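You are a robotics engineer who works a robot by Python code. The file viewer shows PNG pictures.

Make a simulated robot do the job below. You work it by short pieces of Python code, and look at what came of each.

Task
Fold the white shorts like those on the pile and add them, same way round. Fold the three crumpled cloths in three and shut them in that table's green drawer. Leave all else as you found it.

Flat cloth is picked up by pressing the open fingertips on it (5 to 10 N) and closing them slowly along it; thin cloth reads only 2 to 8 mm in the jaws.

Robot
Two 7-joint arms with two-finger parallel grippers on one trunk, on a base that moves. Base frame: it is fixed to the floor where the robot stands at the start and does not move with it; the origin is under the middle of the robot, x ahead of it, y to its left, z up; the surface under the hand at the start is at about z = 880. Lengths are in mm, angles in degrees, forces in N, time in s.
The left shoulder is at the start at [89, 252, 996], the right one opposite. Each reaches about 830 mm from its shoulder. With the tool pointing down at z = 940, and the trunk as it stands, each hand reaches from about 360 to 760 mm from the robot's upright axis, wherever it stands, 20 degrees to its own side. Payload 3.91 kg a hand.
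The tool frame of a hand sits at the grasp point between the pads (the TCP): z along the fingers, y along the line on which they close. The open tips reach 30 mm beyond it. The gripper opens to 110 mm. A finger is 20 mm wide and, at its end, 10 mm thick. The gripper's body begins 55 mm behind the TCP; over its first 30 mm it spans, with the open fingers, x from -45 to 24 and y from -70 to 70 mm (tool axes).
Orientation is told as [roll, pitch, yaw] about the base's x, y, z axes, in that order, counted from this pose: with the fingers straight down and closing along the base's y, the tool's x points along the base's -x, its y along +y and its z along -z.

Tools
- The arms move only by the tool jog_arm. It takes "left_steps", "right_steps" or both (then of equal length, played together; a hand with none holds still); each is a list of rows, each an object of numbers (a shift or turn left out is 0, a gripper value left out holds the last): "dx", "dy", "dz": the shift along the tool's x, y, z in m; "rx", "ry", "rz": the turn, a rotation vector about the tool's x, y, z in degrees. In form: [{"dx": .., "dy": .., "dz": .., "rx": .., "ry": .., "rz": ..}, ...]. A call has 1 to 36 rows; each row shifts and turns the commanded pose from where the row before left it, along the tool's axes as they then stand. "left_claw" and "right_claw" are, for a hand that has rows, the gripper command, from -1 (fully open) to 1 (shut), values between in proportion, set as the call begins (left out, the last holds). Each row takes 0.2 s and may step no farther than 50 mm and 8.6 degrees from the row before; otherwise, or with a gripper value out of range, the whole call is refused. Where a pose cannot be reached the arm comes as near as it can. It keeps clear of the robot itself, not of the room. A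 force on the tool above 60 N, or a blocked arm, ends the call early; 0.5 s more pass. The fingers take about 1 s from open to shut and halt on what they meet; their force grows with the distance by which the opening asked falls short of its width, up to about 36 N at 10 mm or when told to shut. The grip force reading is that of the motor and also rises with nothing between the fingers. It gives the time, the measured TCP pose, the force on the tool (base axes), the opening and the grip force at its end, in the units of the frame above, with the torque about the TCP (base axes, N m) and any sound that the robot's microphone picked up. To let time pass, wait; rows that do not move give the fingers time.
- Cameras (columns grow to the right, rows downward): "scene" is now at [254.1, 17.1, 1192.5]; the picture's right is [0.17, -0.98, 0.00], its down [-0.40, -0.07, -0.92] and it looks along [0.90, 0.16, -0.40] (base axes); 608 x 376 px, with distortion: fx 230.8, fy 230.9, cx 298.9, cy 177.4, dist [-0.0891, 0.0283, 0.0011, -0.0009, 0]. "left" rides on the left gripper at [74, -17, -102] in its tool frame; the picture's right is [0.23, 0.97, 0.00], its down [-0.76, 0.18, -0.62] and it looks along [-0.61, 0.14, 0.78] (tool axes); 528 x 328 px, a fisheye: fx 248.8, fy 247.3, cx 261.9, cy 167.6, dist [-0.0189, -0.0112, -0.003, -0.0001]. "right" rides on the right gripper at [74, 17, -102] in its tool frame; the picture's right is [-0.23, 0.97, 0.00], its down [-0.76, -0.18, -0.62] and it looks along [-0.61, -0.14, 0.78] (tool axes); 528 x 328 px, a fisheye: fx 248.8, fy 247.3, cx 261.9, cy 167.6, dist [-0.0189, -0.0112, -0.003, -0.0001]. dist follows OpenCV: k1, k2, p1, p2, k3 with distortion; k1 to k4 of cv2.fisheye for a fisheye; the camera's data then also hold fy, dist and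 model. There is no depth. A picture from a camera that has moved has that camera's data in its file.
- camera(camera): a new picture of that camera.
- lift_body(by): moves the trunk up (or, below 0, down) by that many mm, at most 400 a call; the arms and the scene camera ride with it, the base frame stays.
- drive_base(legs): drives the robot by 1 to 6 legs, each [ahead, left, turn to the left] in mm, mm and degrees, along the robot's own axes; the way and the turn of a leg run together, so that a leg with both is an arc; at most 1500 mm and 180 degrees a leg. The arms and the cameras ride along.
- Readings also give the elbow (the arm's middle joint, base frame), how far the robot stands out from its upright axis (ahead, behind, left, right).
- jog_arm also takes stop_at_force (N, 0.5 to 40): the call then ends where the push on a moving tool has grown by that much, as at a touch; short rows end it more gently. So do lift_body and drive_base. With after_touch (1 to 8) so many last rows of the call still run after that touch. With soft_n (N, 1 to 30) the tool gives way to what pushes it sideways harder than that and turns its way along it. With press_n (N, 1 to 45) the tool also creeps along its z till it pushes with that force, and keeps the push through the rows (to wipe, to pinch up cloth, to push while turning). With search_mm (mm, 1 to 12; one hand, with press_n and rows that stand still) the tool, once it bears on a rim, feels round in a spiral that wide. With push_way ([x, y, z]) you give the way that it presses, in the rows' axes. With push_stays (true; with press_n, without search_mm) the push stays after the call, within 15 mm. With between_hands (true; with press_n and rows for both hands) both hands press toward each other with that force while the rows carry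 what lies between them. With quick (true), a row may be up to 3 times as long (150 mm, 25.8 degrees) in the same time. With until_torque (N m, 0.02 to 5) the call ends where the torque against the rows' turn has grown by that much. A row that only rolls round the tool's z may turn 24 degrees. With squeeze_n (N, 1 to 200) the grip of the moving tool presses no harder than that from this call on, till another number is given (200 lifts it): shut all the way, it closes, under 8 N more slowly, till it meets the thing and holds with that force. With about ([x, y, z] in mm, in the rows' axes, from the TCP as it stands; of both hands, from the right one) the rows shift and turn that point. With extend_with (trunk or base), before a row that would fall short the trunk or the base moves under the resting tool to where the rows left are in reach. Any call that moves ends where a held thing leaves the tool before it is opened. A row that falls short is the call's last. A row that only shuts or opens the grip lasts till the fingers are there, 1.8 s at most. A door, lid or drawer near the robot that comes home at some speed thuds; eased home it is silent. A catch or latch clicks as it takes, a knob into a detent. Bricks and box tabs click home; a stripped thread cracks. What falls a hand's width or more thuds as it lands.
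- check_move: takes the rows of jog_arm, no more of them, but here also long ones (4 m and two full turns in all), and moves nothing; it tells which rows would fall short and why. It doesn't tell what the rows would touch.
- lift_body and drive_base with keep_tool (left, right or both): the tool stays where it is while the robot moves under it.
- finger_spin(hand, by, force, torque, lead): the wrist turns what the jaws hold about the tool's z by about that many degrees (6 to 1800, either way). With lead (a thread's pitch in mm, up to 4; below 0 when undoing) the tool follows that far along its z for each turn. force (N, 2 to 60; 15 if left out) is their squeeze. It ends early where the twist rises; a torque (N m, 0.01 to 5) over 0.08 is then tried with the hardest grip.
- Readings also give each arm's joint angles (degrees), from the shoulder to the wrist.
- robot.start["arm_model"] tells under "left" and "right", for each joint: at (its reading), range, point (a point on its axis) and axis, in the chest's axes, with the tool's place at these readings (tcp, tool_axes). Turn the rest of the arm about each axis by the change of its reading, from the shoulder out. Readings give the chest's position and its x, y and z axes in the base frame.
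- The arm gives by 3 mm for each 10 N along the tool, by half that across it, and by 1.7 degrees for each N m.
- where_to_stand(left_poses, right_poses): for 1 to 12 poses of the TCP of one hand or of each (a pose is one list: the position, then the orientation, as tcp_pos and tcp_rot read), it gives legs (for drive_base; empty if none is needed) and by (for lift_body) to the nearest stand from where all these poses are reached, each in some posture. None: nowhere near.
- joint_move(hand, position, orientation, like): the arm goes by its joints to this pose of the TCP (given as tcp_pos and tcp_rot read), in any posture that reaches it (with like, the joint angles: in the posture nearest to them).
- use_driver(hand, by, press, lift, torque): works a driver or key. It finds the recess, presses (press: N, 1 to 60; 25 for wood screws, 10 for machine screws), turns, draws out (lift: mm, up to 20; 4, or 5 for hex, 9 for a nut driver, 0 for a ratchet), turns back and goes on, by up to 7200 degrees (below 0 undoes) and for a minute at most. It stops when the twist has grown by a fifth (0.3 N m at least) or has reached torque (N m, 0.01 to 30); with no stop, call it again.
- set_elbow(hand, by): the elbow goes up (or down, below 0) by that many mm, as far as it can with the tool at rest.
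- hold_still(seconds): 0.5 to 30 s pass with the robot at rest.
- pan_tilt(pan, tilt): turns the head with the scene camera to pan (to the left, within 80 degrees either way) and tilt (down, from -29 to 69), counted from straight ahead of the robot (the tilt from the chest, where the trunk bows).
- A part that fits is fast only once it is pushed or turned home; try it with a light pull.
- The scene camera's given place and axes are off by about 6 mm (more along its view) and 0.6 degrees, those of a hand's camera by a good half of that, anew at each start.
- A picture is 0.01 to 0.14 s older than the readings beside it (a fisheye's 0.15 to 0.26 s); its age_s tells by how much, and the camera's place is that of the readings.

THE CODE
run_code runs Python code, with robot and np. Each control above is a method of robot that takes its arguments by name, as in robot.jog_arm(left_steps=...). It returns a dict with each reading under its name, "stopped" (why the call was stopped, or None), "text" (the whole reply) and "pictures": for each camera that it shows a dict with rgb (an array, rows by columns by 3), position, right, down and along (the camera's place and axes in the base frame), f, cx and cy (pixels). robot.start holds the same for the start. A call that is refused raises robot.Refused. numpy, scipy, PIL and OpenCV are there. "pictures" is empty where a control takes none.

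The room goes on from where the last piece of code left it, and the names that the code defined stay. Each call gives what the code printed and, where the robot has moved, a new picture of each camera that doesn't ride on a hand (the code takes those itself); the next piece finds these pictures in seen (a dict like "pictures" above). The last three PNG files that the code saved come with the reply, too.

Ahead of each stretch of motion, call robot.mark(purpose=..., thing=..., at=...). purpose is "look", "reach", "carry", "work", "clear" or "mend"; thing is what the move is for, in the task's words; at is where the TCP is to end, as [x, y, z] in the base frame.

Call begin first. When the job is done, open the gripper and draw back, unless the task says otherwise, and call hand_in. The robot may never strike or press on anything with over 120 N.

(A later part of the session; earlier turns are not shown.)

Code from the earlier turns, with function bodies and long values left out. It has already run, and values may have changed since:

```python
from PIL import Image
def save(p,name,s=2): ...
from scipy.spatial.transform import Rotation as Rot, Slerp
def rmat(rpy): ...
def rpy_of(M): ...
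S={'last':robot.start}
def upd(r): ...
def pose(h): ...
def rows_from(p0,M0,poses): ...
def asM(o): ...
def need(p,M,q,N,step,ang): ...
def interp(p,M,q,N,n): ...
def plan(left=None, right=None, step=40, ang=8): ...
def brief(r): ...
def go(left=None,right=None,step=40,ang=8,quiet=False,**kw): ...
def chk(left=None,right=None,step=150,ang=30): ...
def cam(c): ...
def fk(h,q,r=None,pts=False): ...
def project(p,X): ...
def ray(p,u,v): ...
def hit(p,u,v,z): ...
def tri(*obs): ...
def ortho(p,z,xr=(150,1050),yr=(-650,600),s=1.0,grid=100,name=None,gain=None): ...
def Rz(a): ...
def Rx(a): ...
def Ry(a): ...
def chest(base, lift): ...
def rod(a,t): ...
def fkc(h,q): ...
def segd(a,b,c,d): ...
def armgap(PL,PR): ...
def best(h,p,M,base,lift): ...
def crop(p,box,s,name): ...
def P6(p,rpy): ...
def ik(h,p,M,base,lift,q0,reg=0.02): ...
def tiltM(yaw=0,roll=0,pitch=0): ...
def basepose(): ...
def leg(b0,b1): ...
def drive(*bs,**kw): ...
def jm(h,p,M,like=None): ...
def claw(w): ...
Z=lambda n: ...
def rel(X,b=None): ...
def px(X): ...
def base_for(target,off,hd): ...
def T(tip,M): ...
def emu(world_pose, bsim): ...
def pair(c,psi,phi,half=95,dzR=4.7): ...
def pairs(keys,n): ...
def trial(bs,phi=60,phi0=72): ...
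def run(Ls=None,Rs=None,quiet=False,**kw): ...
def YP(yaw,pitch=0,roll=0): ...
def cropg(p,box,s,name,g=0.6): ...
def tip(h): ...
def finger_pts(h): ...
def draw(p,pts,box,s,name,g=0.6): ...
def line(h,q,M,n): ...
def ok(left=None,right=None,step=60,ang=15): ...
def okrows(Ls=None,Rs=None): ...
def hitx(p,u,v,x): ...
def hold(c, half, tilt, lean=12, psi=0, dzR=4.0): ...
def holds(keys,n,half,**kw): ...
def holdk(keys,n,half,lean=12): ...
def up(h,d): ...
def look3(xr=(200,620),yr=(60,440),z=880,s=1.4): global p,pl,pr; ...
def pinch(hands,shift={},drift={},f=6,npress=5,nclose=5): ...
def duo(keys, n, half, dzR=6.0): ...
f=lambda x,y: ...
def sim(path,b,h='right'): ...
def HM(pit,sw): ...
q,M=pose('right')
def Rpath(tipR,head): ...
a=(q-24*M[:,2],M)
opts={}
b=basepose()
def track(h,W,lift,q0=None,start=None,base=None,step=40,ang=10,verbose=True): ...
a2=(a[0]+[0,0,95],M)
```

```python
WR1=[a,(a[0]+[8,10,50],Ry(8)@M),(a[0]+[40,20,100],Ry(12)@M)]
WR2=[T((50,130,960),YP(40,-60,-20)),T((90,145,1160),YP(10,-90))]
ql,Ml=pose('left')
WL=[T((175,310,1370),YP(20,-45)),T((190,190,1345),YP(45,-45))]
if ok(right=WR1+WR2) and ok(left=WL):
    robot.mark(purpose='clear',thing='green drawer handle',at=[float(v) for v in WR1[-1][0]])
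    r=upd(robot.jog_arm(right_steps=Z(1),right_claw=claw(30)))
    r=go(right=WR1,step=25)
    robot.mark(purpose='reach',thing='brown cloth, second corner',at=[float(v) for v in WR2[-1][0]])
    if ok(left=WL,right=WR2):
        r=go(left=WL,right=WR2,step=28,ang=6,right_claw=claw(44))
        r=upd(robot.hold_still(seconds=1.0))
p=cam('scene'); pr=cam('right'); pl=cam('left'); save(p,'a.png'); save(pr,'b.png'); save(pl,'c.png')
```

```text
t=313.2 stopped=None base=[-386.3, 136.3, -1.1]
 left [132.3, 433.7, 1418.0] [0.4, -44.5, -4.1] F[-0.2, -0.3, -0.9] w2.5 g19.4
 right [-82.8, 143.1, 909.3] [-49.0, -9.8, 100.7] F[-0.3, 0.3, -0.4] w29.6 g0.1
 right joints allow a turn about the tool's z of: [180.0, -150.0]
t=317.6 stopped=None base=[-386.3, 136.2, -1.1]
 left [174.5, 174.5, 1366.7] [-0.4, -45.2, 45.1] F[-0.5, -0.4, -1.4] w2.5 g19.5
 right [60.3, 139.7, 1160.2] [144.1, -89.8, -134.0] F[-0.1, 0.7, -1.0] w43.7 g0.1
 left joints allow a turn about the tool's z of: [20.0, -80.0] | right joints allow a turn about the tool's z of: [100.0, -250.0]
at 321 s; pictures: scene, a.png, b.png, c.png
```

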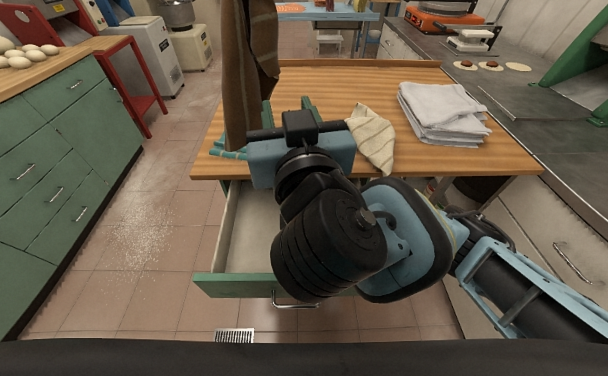

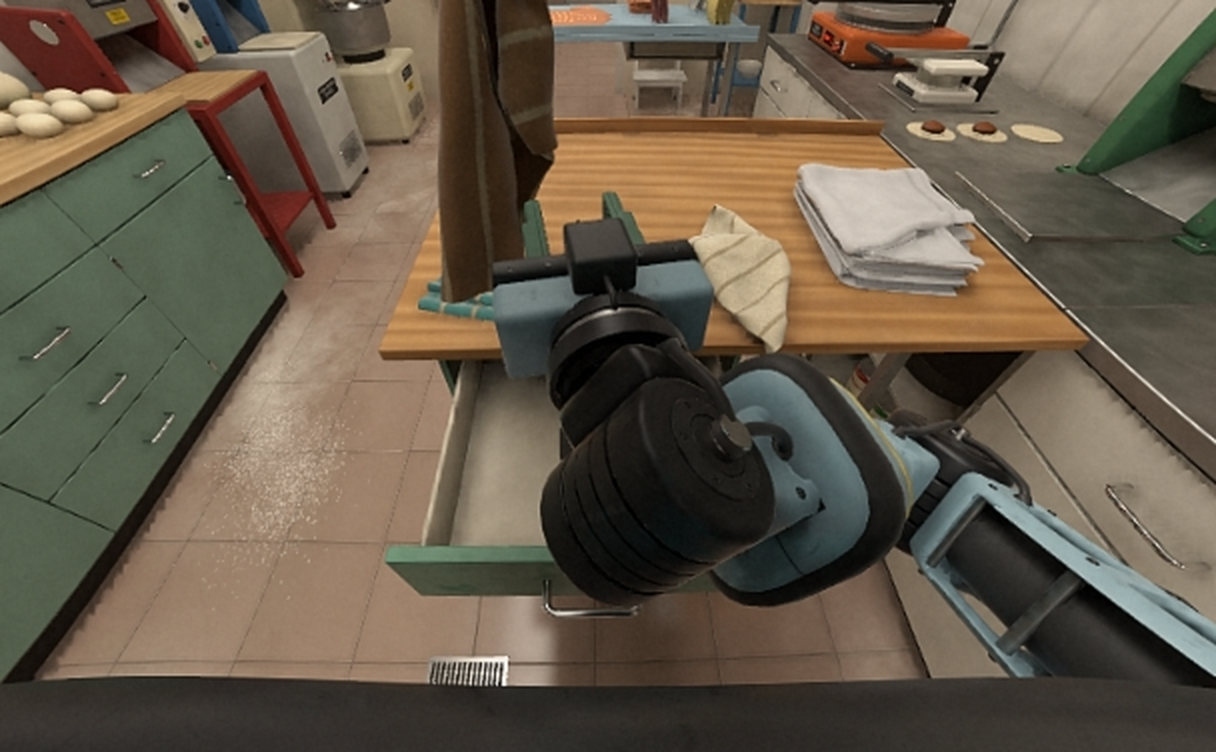

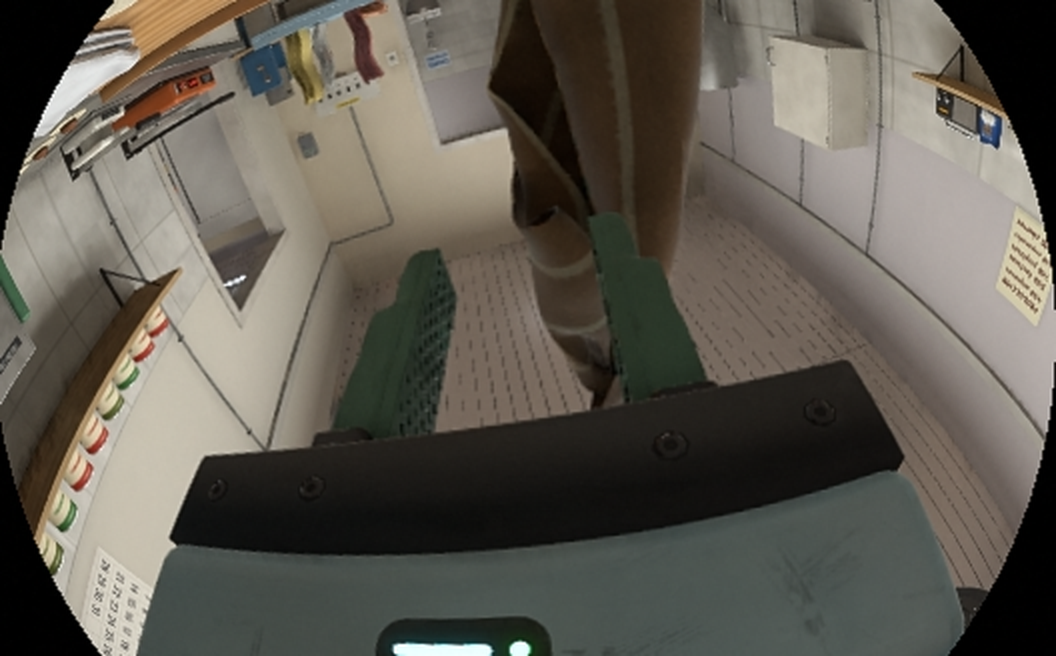

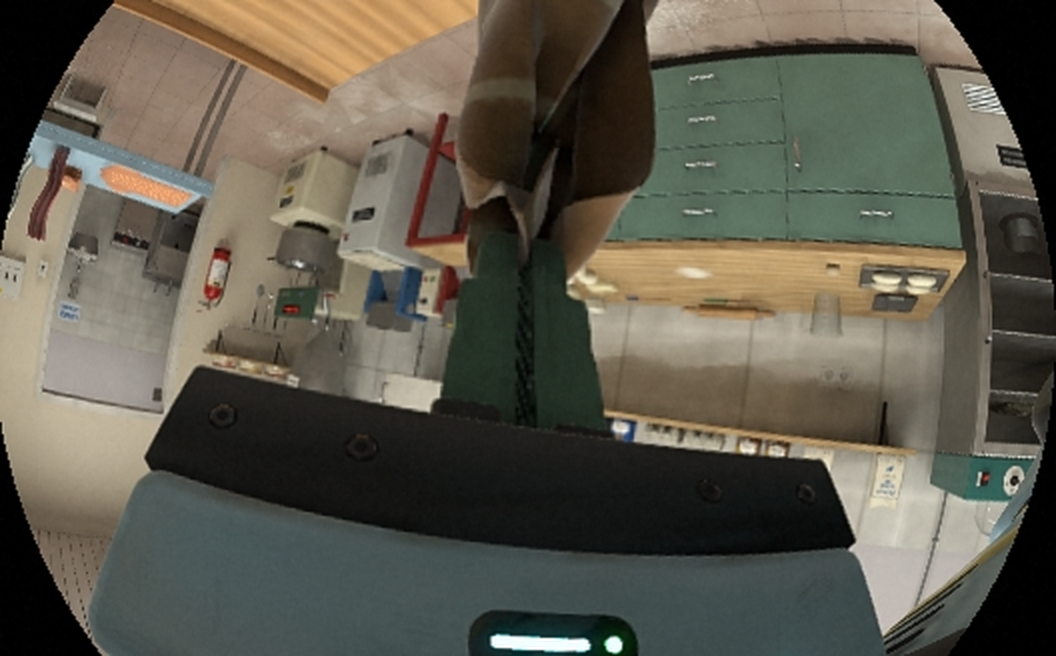

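```python
cropg(p,(205,0,305,110),8,'a.png',0.5); cropg(pr,(230,0,360,210),5,'b.png',0.5)
p2=cam('scene'); pr2=cam('right'); Image.fromarray(np.hstack([draw(p2,[],(205,0,305,120),7,None,0.5),draw(pr2,[],(230,0,360,210),4,None,0.5)])).save('c.png')
```

```text
at 322 s; pictures: a.png, b.png, c.png
```

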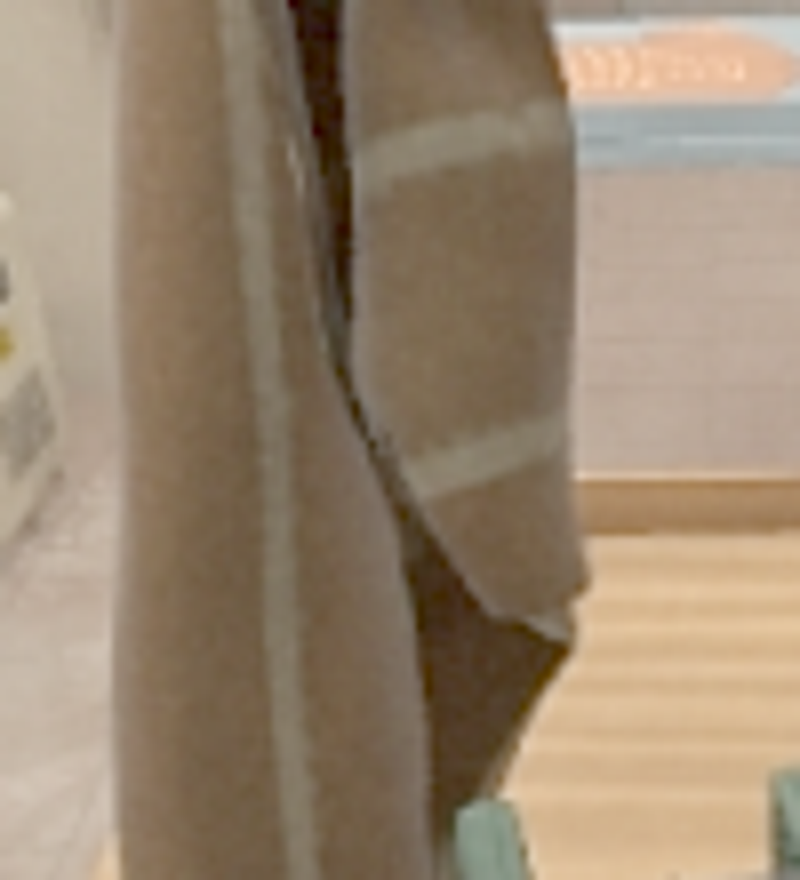

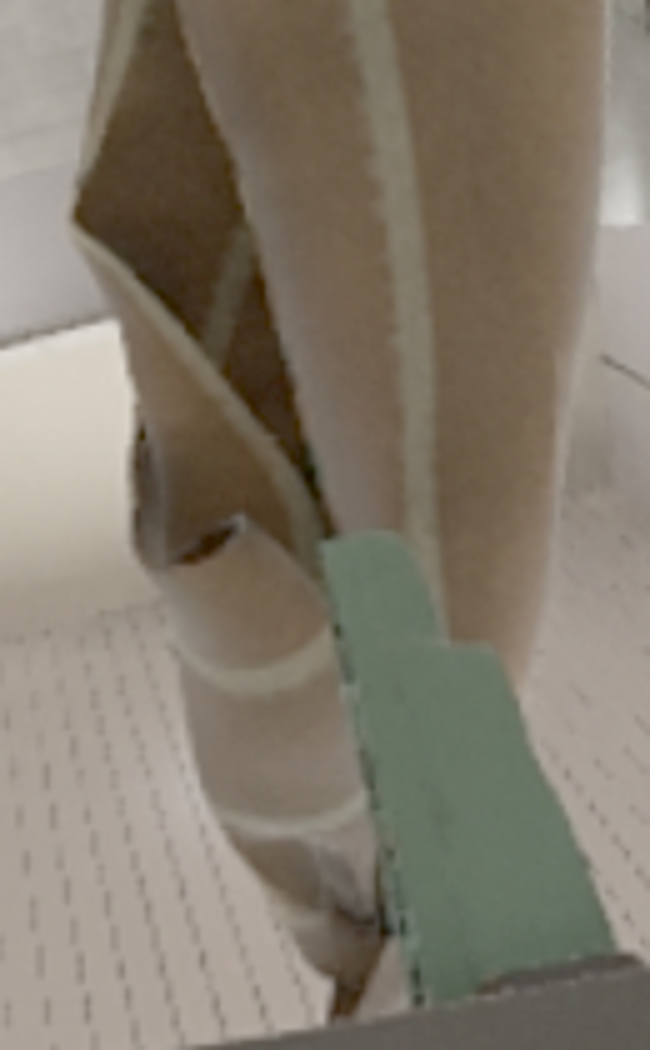

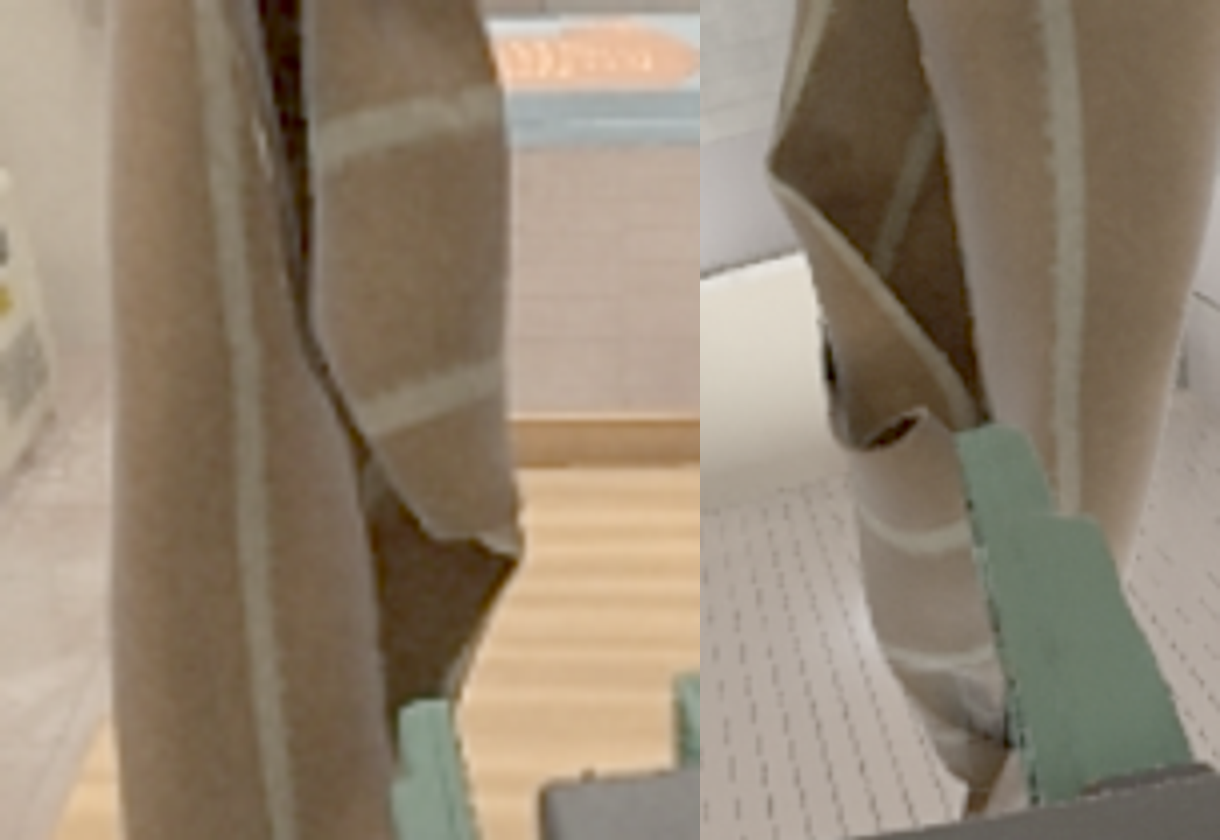

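```python
def S_(u,v): return (p2,205+u/7-.5,v/7-.5)
def R_(u,v): return (pr2,230+(u-700)/4-.5,v/4-.5)
print('corner',tri(S_(432,536),R_(922,408)))
print('kink',tri(S_(518,556),R_(770,168)))
print('stripe1 at short edge',tri(S_(365,425),R_(972,525)))
print('stripe2 at short edge',tri(S_(312,155),R_(1000,655)))
print('stripe1 right silhouette',tri(S_(503,375),R_(858,515)))
print(tip('left'),tip('right'),pr2['position'])
pl2=cam('left'); cropg(pl2,(210,0,350,150),6,'a.png',0.5)
ps=[cam('right') for _ in range(6)]; m=dict(ps[0]); m['rgb']=np.mean([q_['rgb'] for q_ in ps],0)
print([np.abs(q_['rgb'].astype(float)-ps[0]['rgb']).mean().round(1) for q_ in ps])
cropg(m,(235,50,325,170),9,'b.png',0.5)
```

```text
corner (array([ 145.68538962,  173.93446603, 1170.00736146]), [np.float64(1.5), np.float64(1.5)])
kink (array([ 232.34078523,  162.54010864, 1125.48296366]), [np.float64(0.9), np.float64(0.9)])
stripe1 at short edge (array([ 138.54479484,  181.34518636, 1197.01119609]), [np.float64(4.5), np.float64(4.5)])
stripe2 at short edge (array([ 149.54077397,  185.96741502, 1243.47877595]), [np.float64(5.4), np.float64(5.4)])
stripe1 right silhouette (array([ 159.75210828,  156.92348669, 1198.5880699 ]), [np.float64(2.0), np.float64(2.0)])
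[ 190.44347728  189.60954496 1345.22436893] [  89.72583984  144.9125161  1159.54420888] [ -42.4  139.  1085.2]
[np.float64(0.0), np.float64(6.9), np.float64(7.4), np.float64(4.0), np.float64(8.0), np.float64(2.7)]
at 322 s; pictures: a.png, b.png
```

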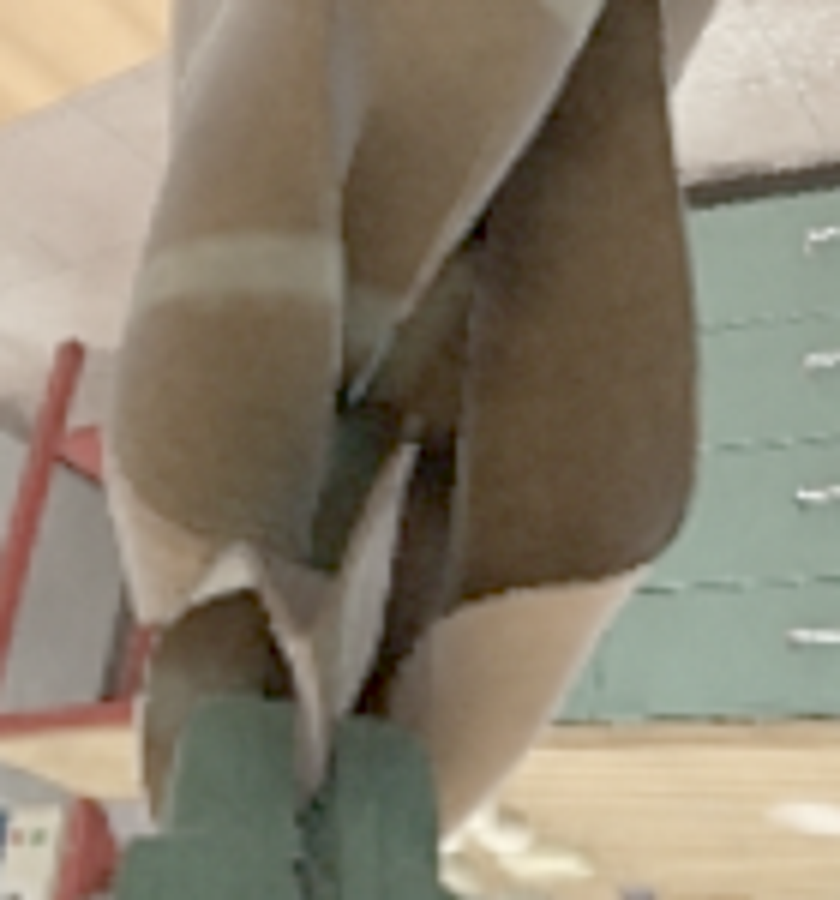

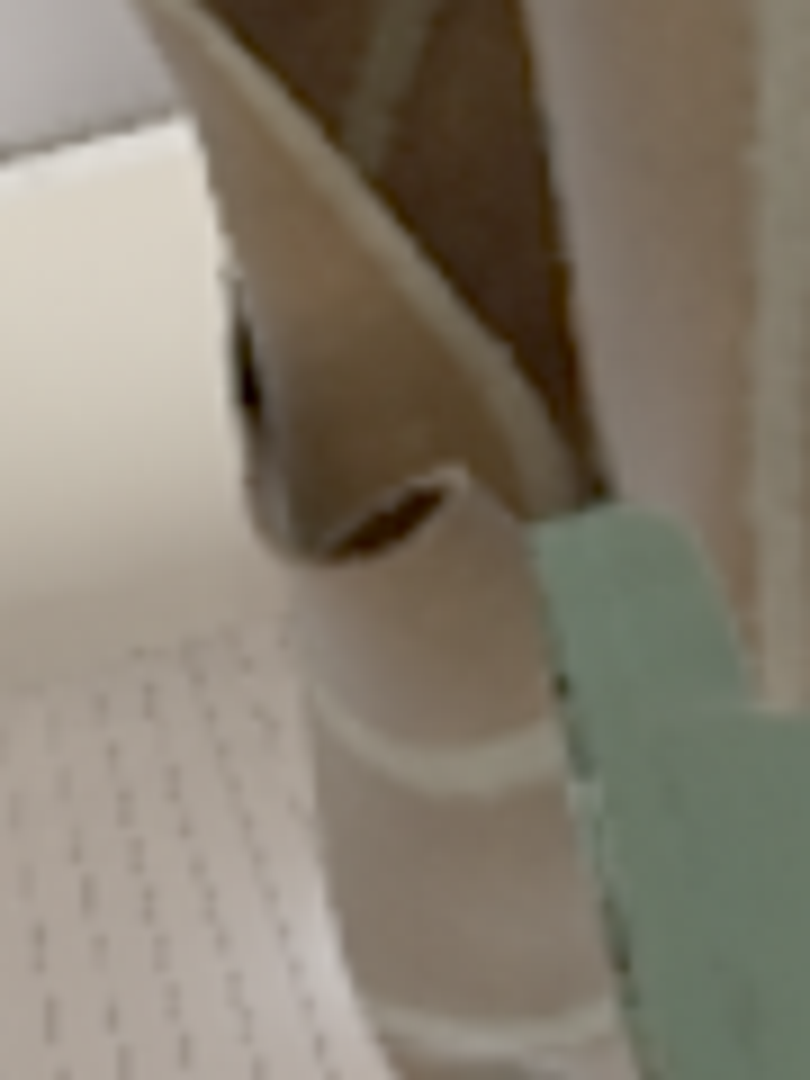

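```python
r=upd(robot.hold_still(seconds=3))
p3=cam('scene'); pr3=cam('right'); pl3=cam('left')
Image.fromarray(np.hstack([draw(p3,[],(205,0,305,120),7,None,0.5),draw(pr3,[],(230,0,360,210),4,None,0.5)])).save('a.png')
cropg(pl3,(210,0,350,150),6,'b.png',0.5); print(pl3['position'],pl3['along'])
```

```text
[ 100.4   74.1 1385.8] [ 0.5929  0.7961 -0.1215]
at 325 s; pictures: scene, a.png, b.png
```

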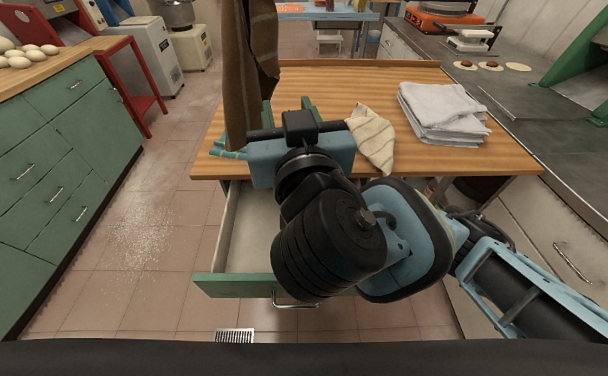

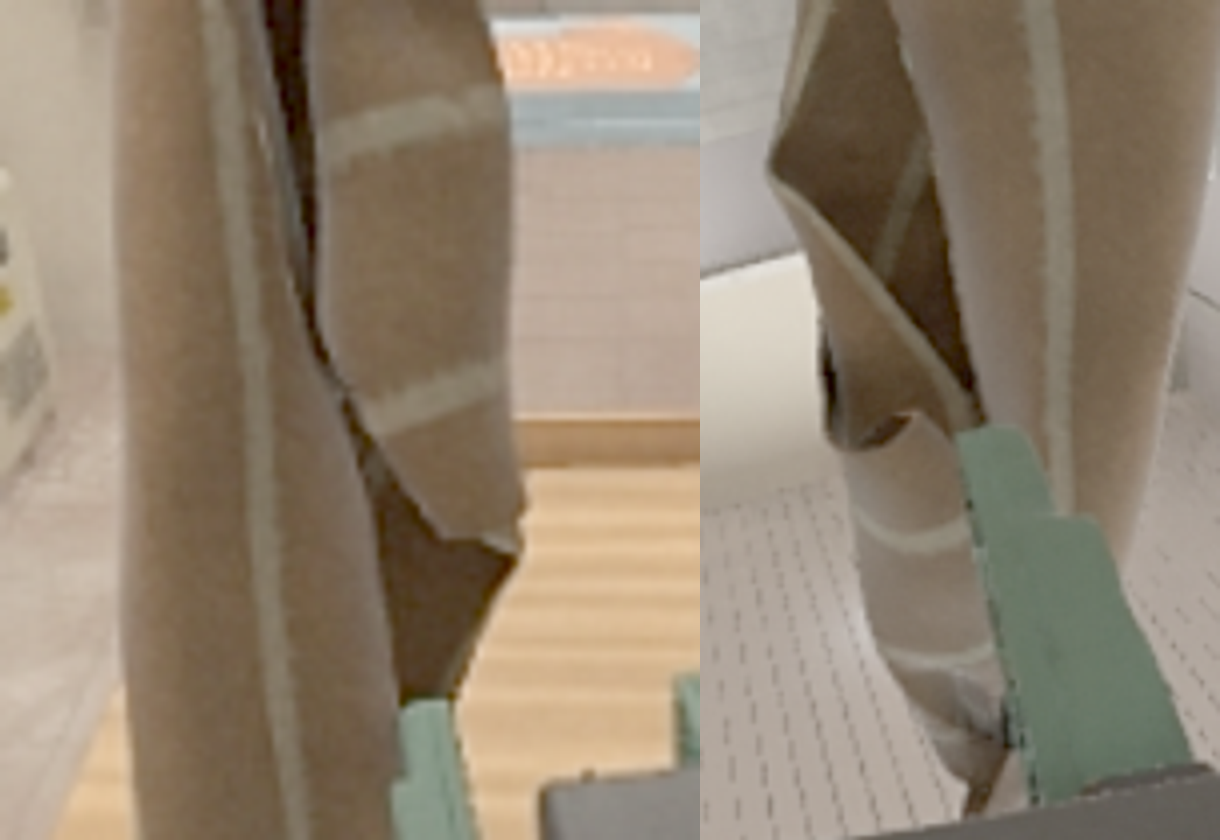

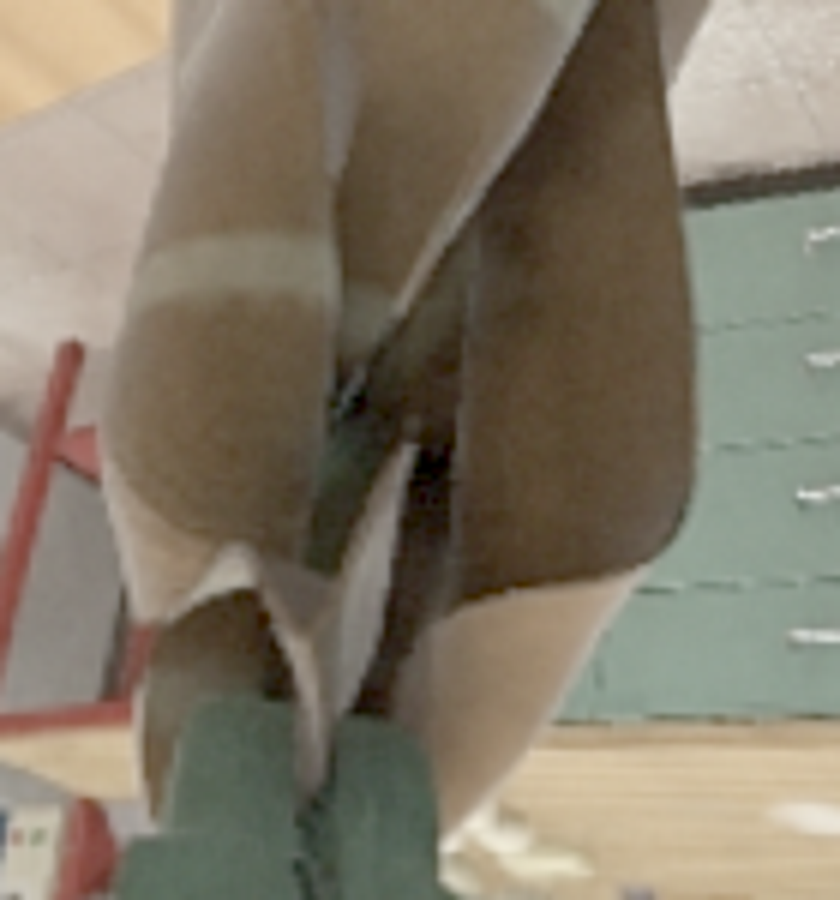

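```python
for head in (-10,-5,0):
    Mg=YP(head,-100); W=[T((122,169,1174),Mg),T((167,163,1182),Mg)]
    good=ok(right=W); print(head,good)
    if good: break
robot.mark(purpose='reach',thing='brown cloth, second corner',at=[float(v) for v in W[-1][0]])
r=go(right=W[:1],step=14,ang=5,right_claw=claw(36))
p3=cam('scene'); pr3=cam('right')
Image.fromarray(np.hstack([draw(p3,[],(205,0,325,130),6,None,0.5),draw(pr3,[],(190,0,346,195),4,None,0.5)])).save('a.png')
print(tip('right'),r['right_joint angles'])
```

```text
-10 True
t=325.9 stopped=None base=[-386.3, 136.3, -1.1]
 left [175.3, 175.0, 1366.4] [-0.4, -45.1, 45.5] F[-0.3, -0.6, -1.4] w2.5 g19.1
 right [92.8, 174.8, 1168.9] [179.6, -79.9, 170.2] F[-0.2, 0.6, -0.8] w35.7 g0.0
 right joints allow a turn about the tool's z of: [80.0, -240.0]
[ 121.86775874  169.56658704 1174.16087358] [78.3, -7.8, -67.0, 112.5, -50.9, -101.2, 50.1]
at 326 s; pictures: scene, a.png
```

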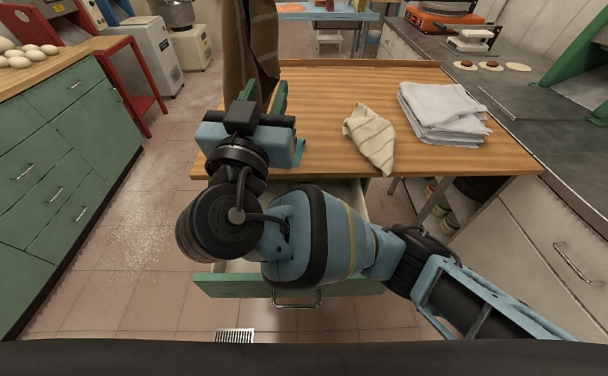

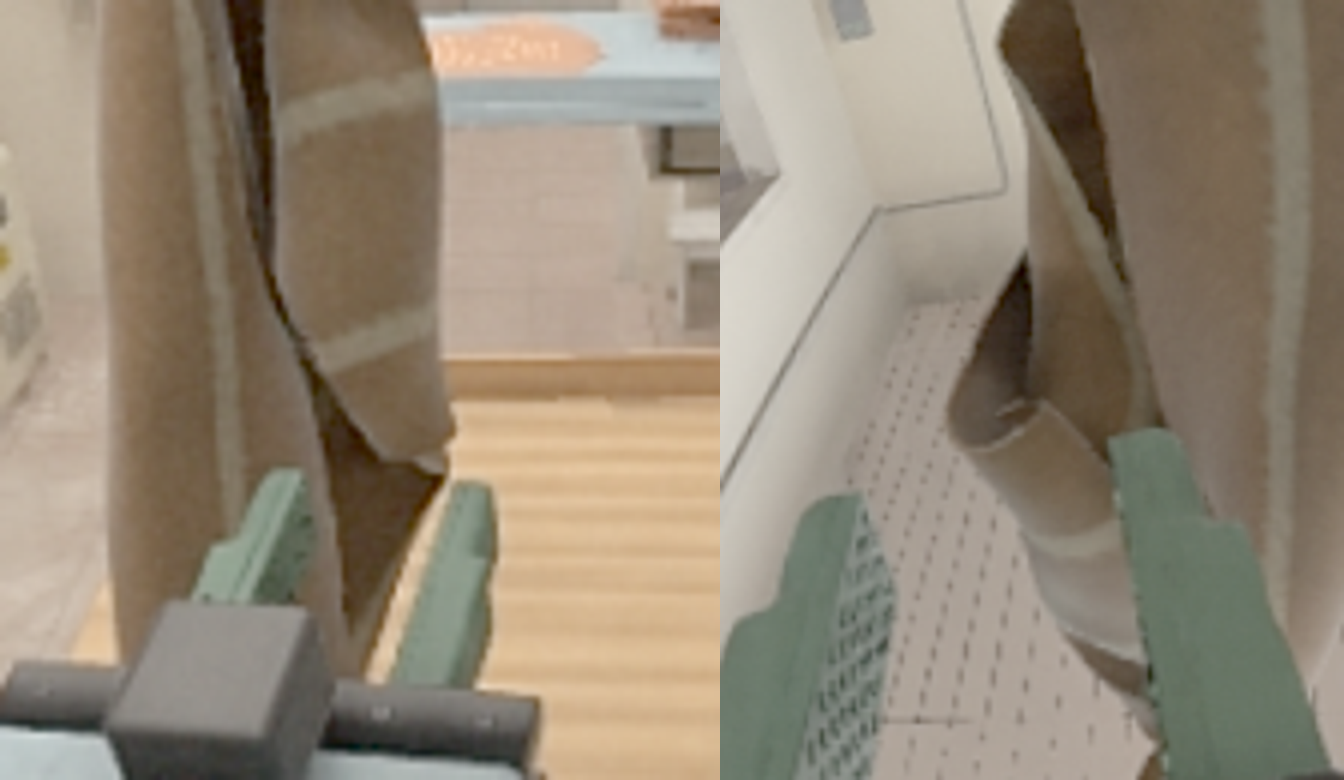

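```python
def S3(u,v): return (p3,205+u/6-.5,v/6-.5)
def R3(u,v): return (pr3,190+(u-720)/4-.5,v/4-.5)
print('corner',tri(S3(382,458),R3(1043,399)))
print('corner R-R',tri(R_(915,410),R3(1043,399)))
print('fold far',tri(S3(455,428),R3(1027,255)))
q,M=pose('right'); t_=tip('right')
for s in (1,-1):
    for xx in (10,-10):
        X=t_+s*17.85*M[:,1]+xx*M[:,0]; u,v=project(p3,X); u2,v2=project(pr3,X)
        print(s,xx,X.round(),'scene',np.round([(u+.5-205)*6,(v+.5)*6]),'R',np.round([(u2+.5-190)*4+720,(v2+.5)*4]))
# wing edge: two rays from the two right-camera places
print('wing',tri(R_(962,330),R3(1128,300)), tri(S3(322,440),R3(1135,350)))
```

```text
corner (array([ 147.9498414 ,  172.75948114, 1168.93517554]), [np.float64(0.0), np.float64(0.0)])
corner R-R (array([ 152.69603879,  171.76719604, 1172.65521215]), [np.float64(0.5), np.float64(0.5)])
fold far (array([ 190.93213201,  161.39407456, 1160.12728129]), [np.float64(5.3), np.float64(5.3)])
1 10 [ 127.  187. 1164.] scene [320. 514.] R [1115.  445.]
1 -10 [ 123.  187. 1184.] scene [306. 442.] R [1137.  557.]
-1 10 [ 120.  152. 1164.] scene [462. 524.] R [880. 494.]
-1 -10 [ 117.  152. 1184.] scene [454. 451.] R [917. 600.]
wing (array([ 164.84625631,  188.0906581 , 1161.56968585]), [np.float64(0.7), np.float64(0.7)]) (array([ 159.95741625,  188.68721205, 1168.59274969]), [np.float64(0.7), np.float64(0.7)])
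at 326 s; pictures: none, as the robot has not moved
```

```python
r=go(right=[T((173,162.5,1184),Mg)],step=13)
p3=cam('scene'); pr3=cam('right')
A=np.hstack([draw(p3,[],(205,0,325,130),6,None,0.5),draw(pr3,[],(190,0,346,195),4,None,0.5)])
r=upd(robot.jog_arm(right_steps=Z(1),right_claw=1,squeeze_n=20)); brief(r)
p3=cam('scene'); pr3=cam('right')
B=np.hstack([draw(p3,[],(205,0,325,130),6,None,0.5),draw(pr3,[],(190,0,346,195),4,None,0.5)])
Image.fromarray(A).save('a.png'); Image.fromarray(B).save('b.png')
```

```text
t=327.8 stopped=None base=[-386.3, 136.2, -1.1]
 left [175.5, 174.5, 1366.4] [-0.4, -45.1, 45.5] F[-0.3, -0.5, -1.2] w2.5 g19.1
 right [145.0, 167.2, 1178.1] [178.9, -79.8, 171.0] F[-0.1, 0.6, -0.6] w35.7 g0.1
 right joints allow a turn about the tool's z of: [80.0, -300.0]
t=330.7 stopped=None base=[-386.3, 136.2, -1.1]
 left [175.4, 174.6, 1366.4] [-0.4, -45.1, 45.5] F[-0.4, -0.7, -1.3] w2.5 g19.1
 right [144.8, 167.5, 1178.0] [179.6, -80.2, 170.7] F[0.3, 0.5, -0.8] w2.7 g22.4
 right joints allow a turn about the tool's z of: [80.0, -300.0]
at 332 s; pictures: scene, a.png, b.png
```

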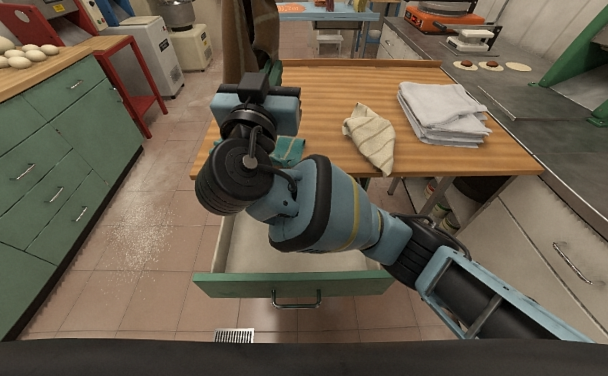

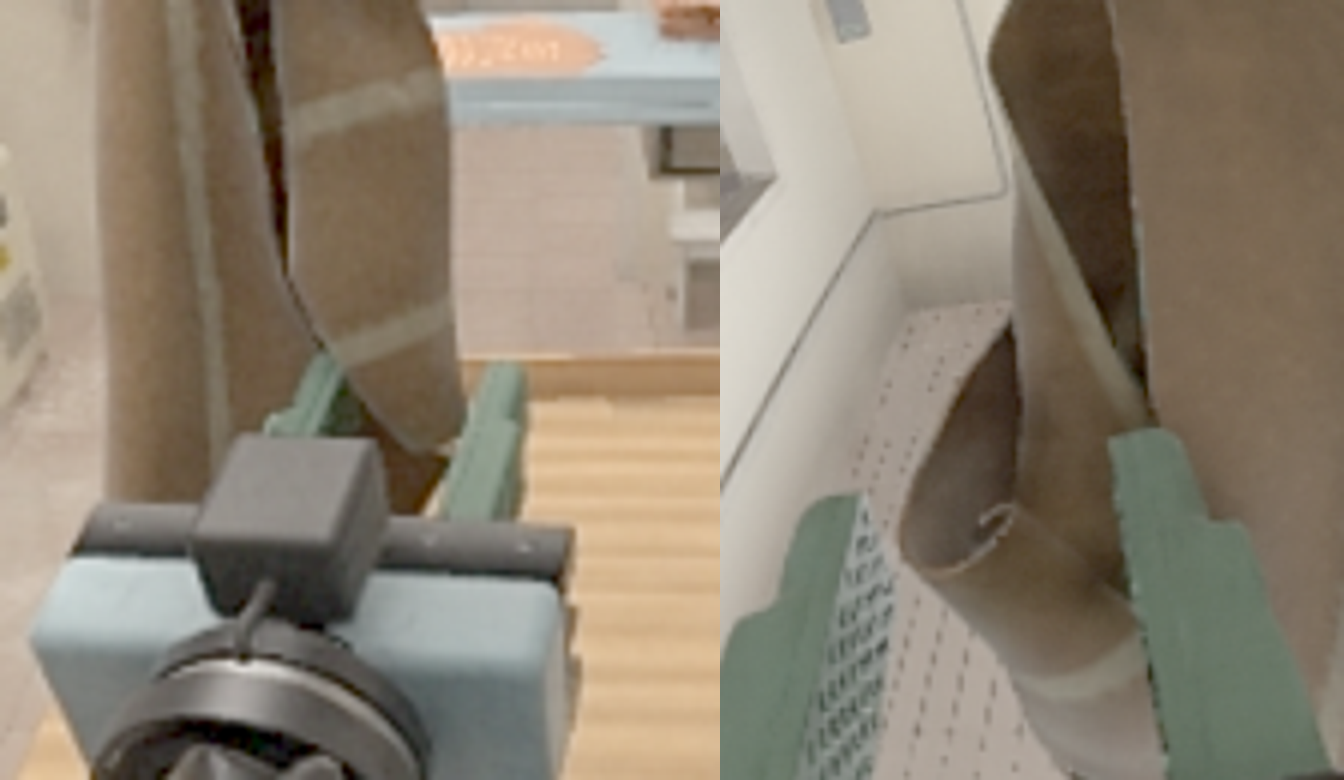

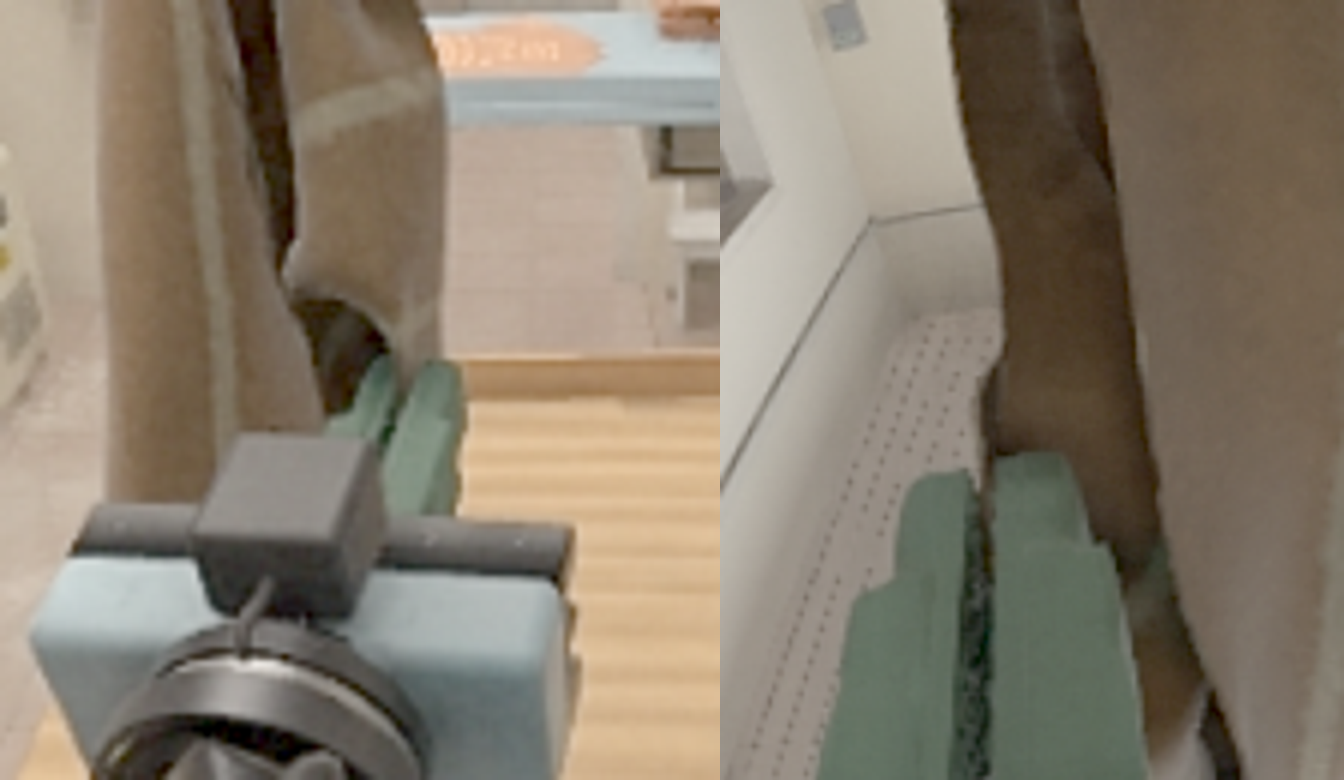

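```python
def holdB(c,half,tilt,lean=8,dzR=4.0,dL=(0,0,0)):
    c=np.array(c,float); G=Ry(tilt); e=np.array([0,half,0.])
    return T(c+e+dL,YP(0,tilt)), T(c-e+[0,0,dzR],G@YP(90,-lean))
Lw,Rw=holdB((110,134,1270),82,-45)
print(ok(left=[Lw],right=[Rw],step=25,ang=8))
for c,tl in (((120,134,1140),-25),((180,134,1130),-20),((50,134,1010),-15),((180,134,890),-10),((65,134,780),-18)):
    a_,b_=holdB(c,88,tl); print(c, ok(left=[Lw,a_],right=[Rw,b_],step=80,ang=20))
if ok(left=[Lw],right=[Rw],step=25,ang=8):
    robot.mark(purpose='work',thing='brown cloth, spread between both hands',at=[float(v) for v in Rw[0]])
    r=go(left=[Lw],right=[Rw],step=25,ang=8)
    r=upd(robot.hold_still(seconds=0.5))
p=cam('scene'); pr=cam('right'); pl=cam('left'); cropg(p,(150,0,450,300),4,'a.png',0.7); save(pr,'b.png'); save(pl,'c.png')
```

```text
CHECK: left hand would fall short: row 9, 12, 13 (row 9: the arm would meet the robot's body; short by 9.0 mm and 3.0 degrees; the last pose is in reach with the trunk moved by 50.0 mm; with extend_with the robot looks for a place from which the rows are in reach)
False
CHECK: left hand would fall short: row 4, 6 (row 4: the arm would meet the robot's body; short by 6.0 mm and 2.0 degrees; another posture of the arm reaches the last pose; with extend_with the robot looks for a place from which the rows are in reach)
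(120, 134, 1140) False
CHECK: left hand would fall short: row 4, 6 (row 4: the arm would meet the robot's body; short by 6.0 mm and 2.0 degrees; another posture of the arm reaches the last pose; with extend_with the robot looks for a place from which the rows are in reach)
(180, 134, 1130) False
CHECK: left hand would fall short: row 4, 6 (row 4: the arm would meet the robot's body; short by 6.0 mm and 2.0 degrees; the last pose is in reach with the trunk moved by -150.0 mm; with extend_with the robot looks for a place from which the rows are in reach)
(50, 134, 1010) False
CHECK: left hand would fall short: row 4, 6 (row 4: the arm would meet the robot's body; short by 6.0 mm and 2.0 degrees; another posture of the arm reaches the last pose; with extend_with the robot looks for a place from which the rows are in reach)
(180, 134, 890) False
CHECK: left hand would fall short: row 4, 6 (row 4: the arm would meet the robot's body; short by 6.0 mm and 2.0 degrees; another posture of the arm reaches the last pose; with extend_with the robot looks for a place from which the rows are in reach)
(65, 134, 780) False
CHECK: left hand would fall short: row 9, 12, 13 (row 9: the arm would meet the robot's body; short by 9.0 mm and 3.0 degrees; the last pose is in reach with the trunk moved by 50.0 mm; with extend_with the robot looks for a place from which the rows are in reach)
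at 332 s; pictures: scene, a.png, b.png, c.png
```

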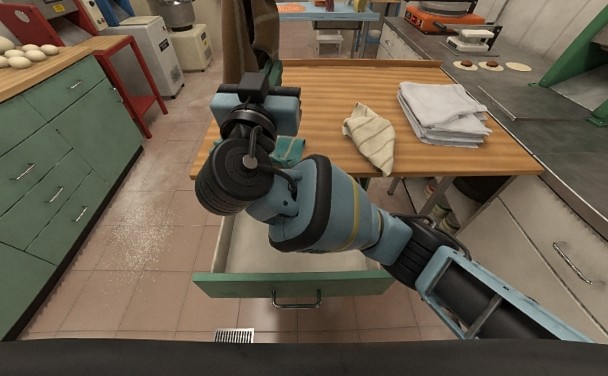

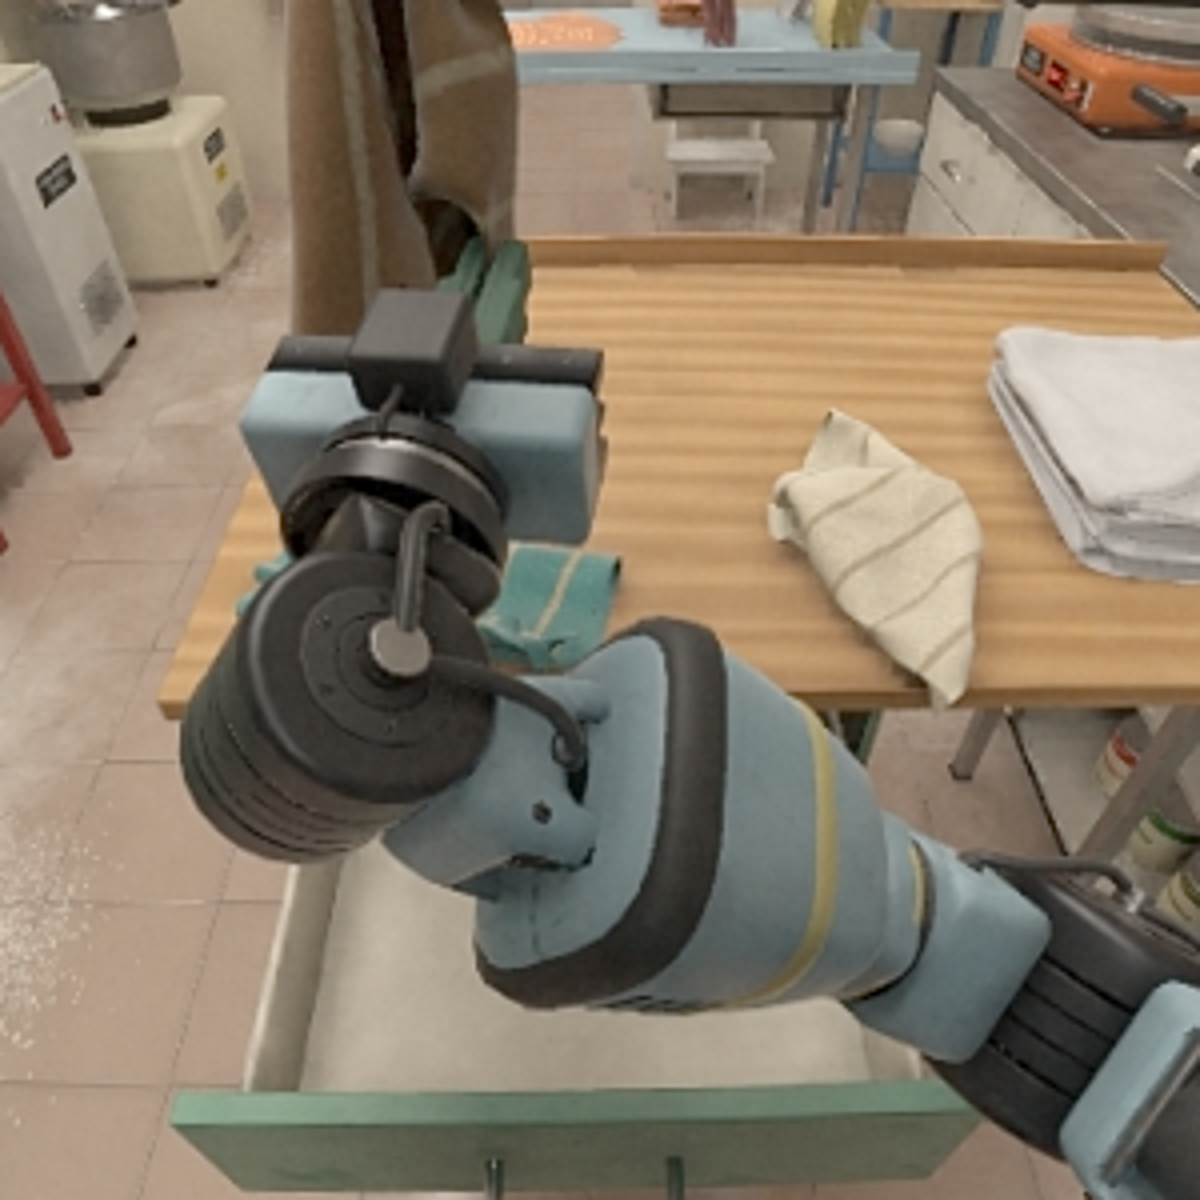

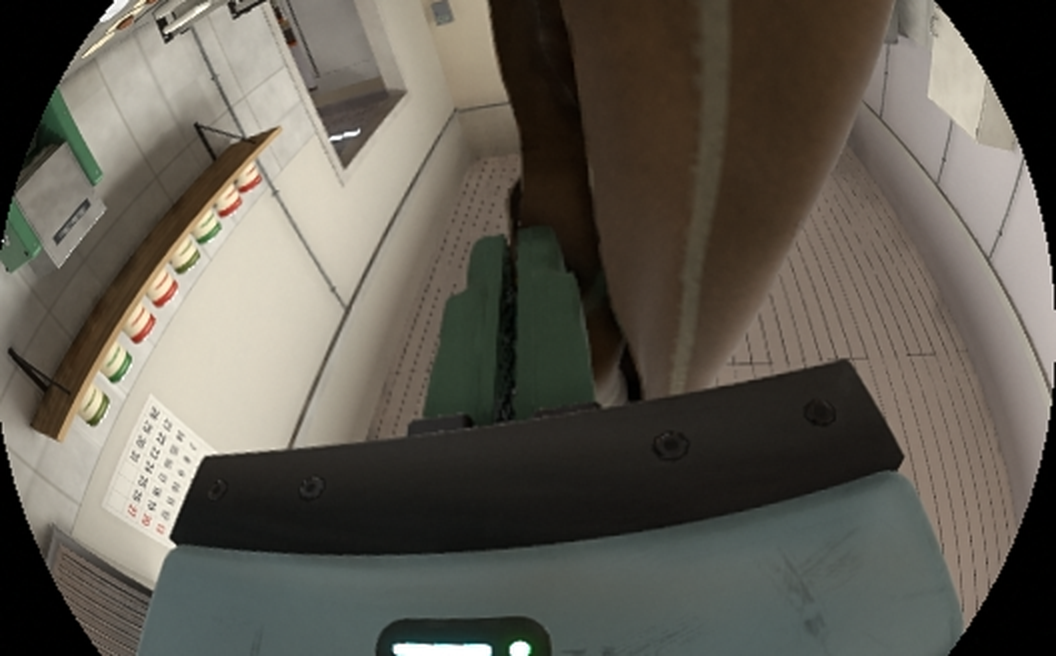

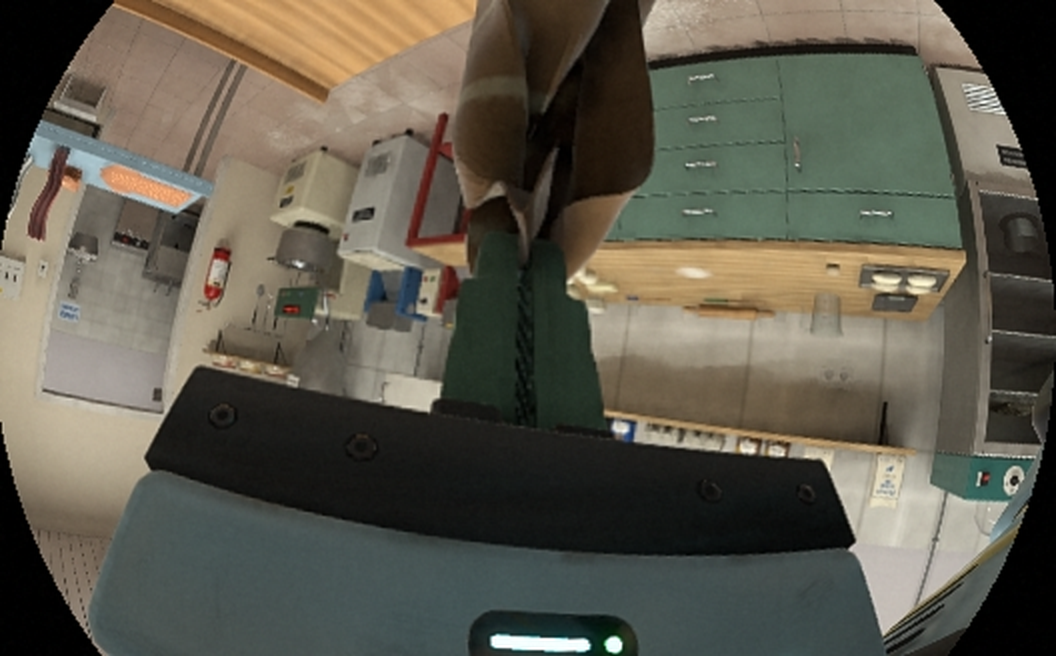

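```python
print(S['last']['left_joint angles'],S['last']['left_elbow'])
for c,tl in (((130,160,1270),-45),((130,134,1270),-35),((130,180,1270),-45),((140,150,1290),-40),((150,134,1270),-45),((110,150,1250),-30)):
    Lw,Rw=holdB(c,82,tl); print(c,tl,ok(left=[Lw],right=[Rw],step=25,ang=8))
```

```text
[157.2, -7.8, -94.3, 44.7, 78.5, -115.1, 84.1] [-81.9, 306.8, 1369.9]
(130, 160, 1270) -45 True
(130, 134, 1270) -35 True
(130, 180, 1270) -45 True
(140, 150, 1290) -40 True
(150, 134, 1270) -45 True
(110, 150, 1250) -30 True
at 332 s; pictures: scene
```

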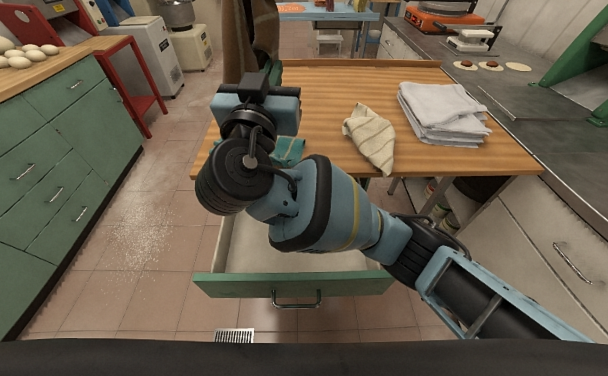

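```python
Lw,Rw=holdB((120,140,1260),82,-32)
if ok(left=[Lw],right=[Rw],step=25,ang=8):
    robot.mark(purpose='work',thing='brown cloth, spread between both hands',at=[float(v) for v in Rw[0]])
    r=go(left=[Lw],right=[Rw],step=25,ang=8)
    r=upd(robot.hold_still(seconds=0.5))
p=cam('scene'); pr=cam('right'); pl=cam('left'); cropg(p,(150,0,450,300),3,'a.png',0.7); save(pr,'b.png'); save(pl,'c.png')
print(r['left_joint angles'],r['right_joint angles'])
```

```text
t=335.2 stopped=None base=[-386.3, 136.2, -1.1]
 left [103.7, 222.1, 1285.6] [0.3, -31.8, 0.0] F[-0.4, -0.3, -0.8] w2.5 g19.4
 right [104.3, 54.2, 1289.3] [-32.3, -6.7, 94.1] F[0.5, 0.5, -0.8] w2.7 g22.1
 left joints allow a turn about the tool's z of: [240.0, -100.0] | right joints allow a turn about the tool's z of: [190.0, -150.0]
[148.4, 25.5, -78.9, 96.7, 92.4, -102.3, 72.5] [128.5, 17.7, -51.5, 96.3, 76.5, -115.2, -21.8]
at 338 s; pictures: scene, a.png, b.png, c.png
```

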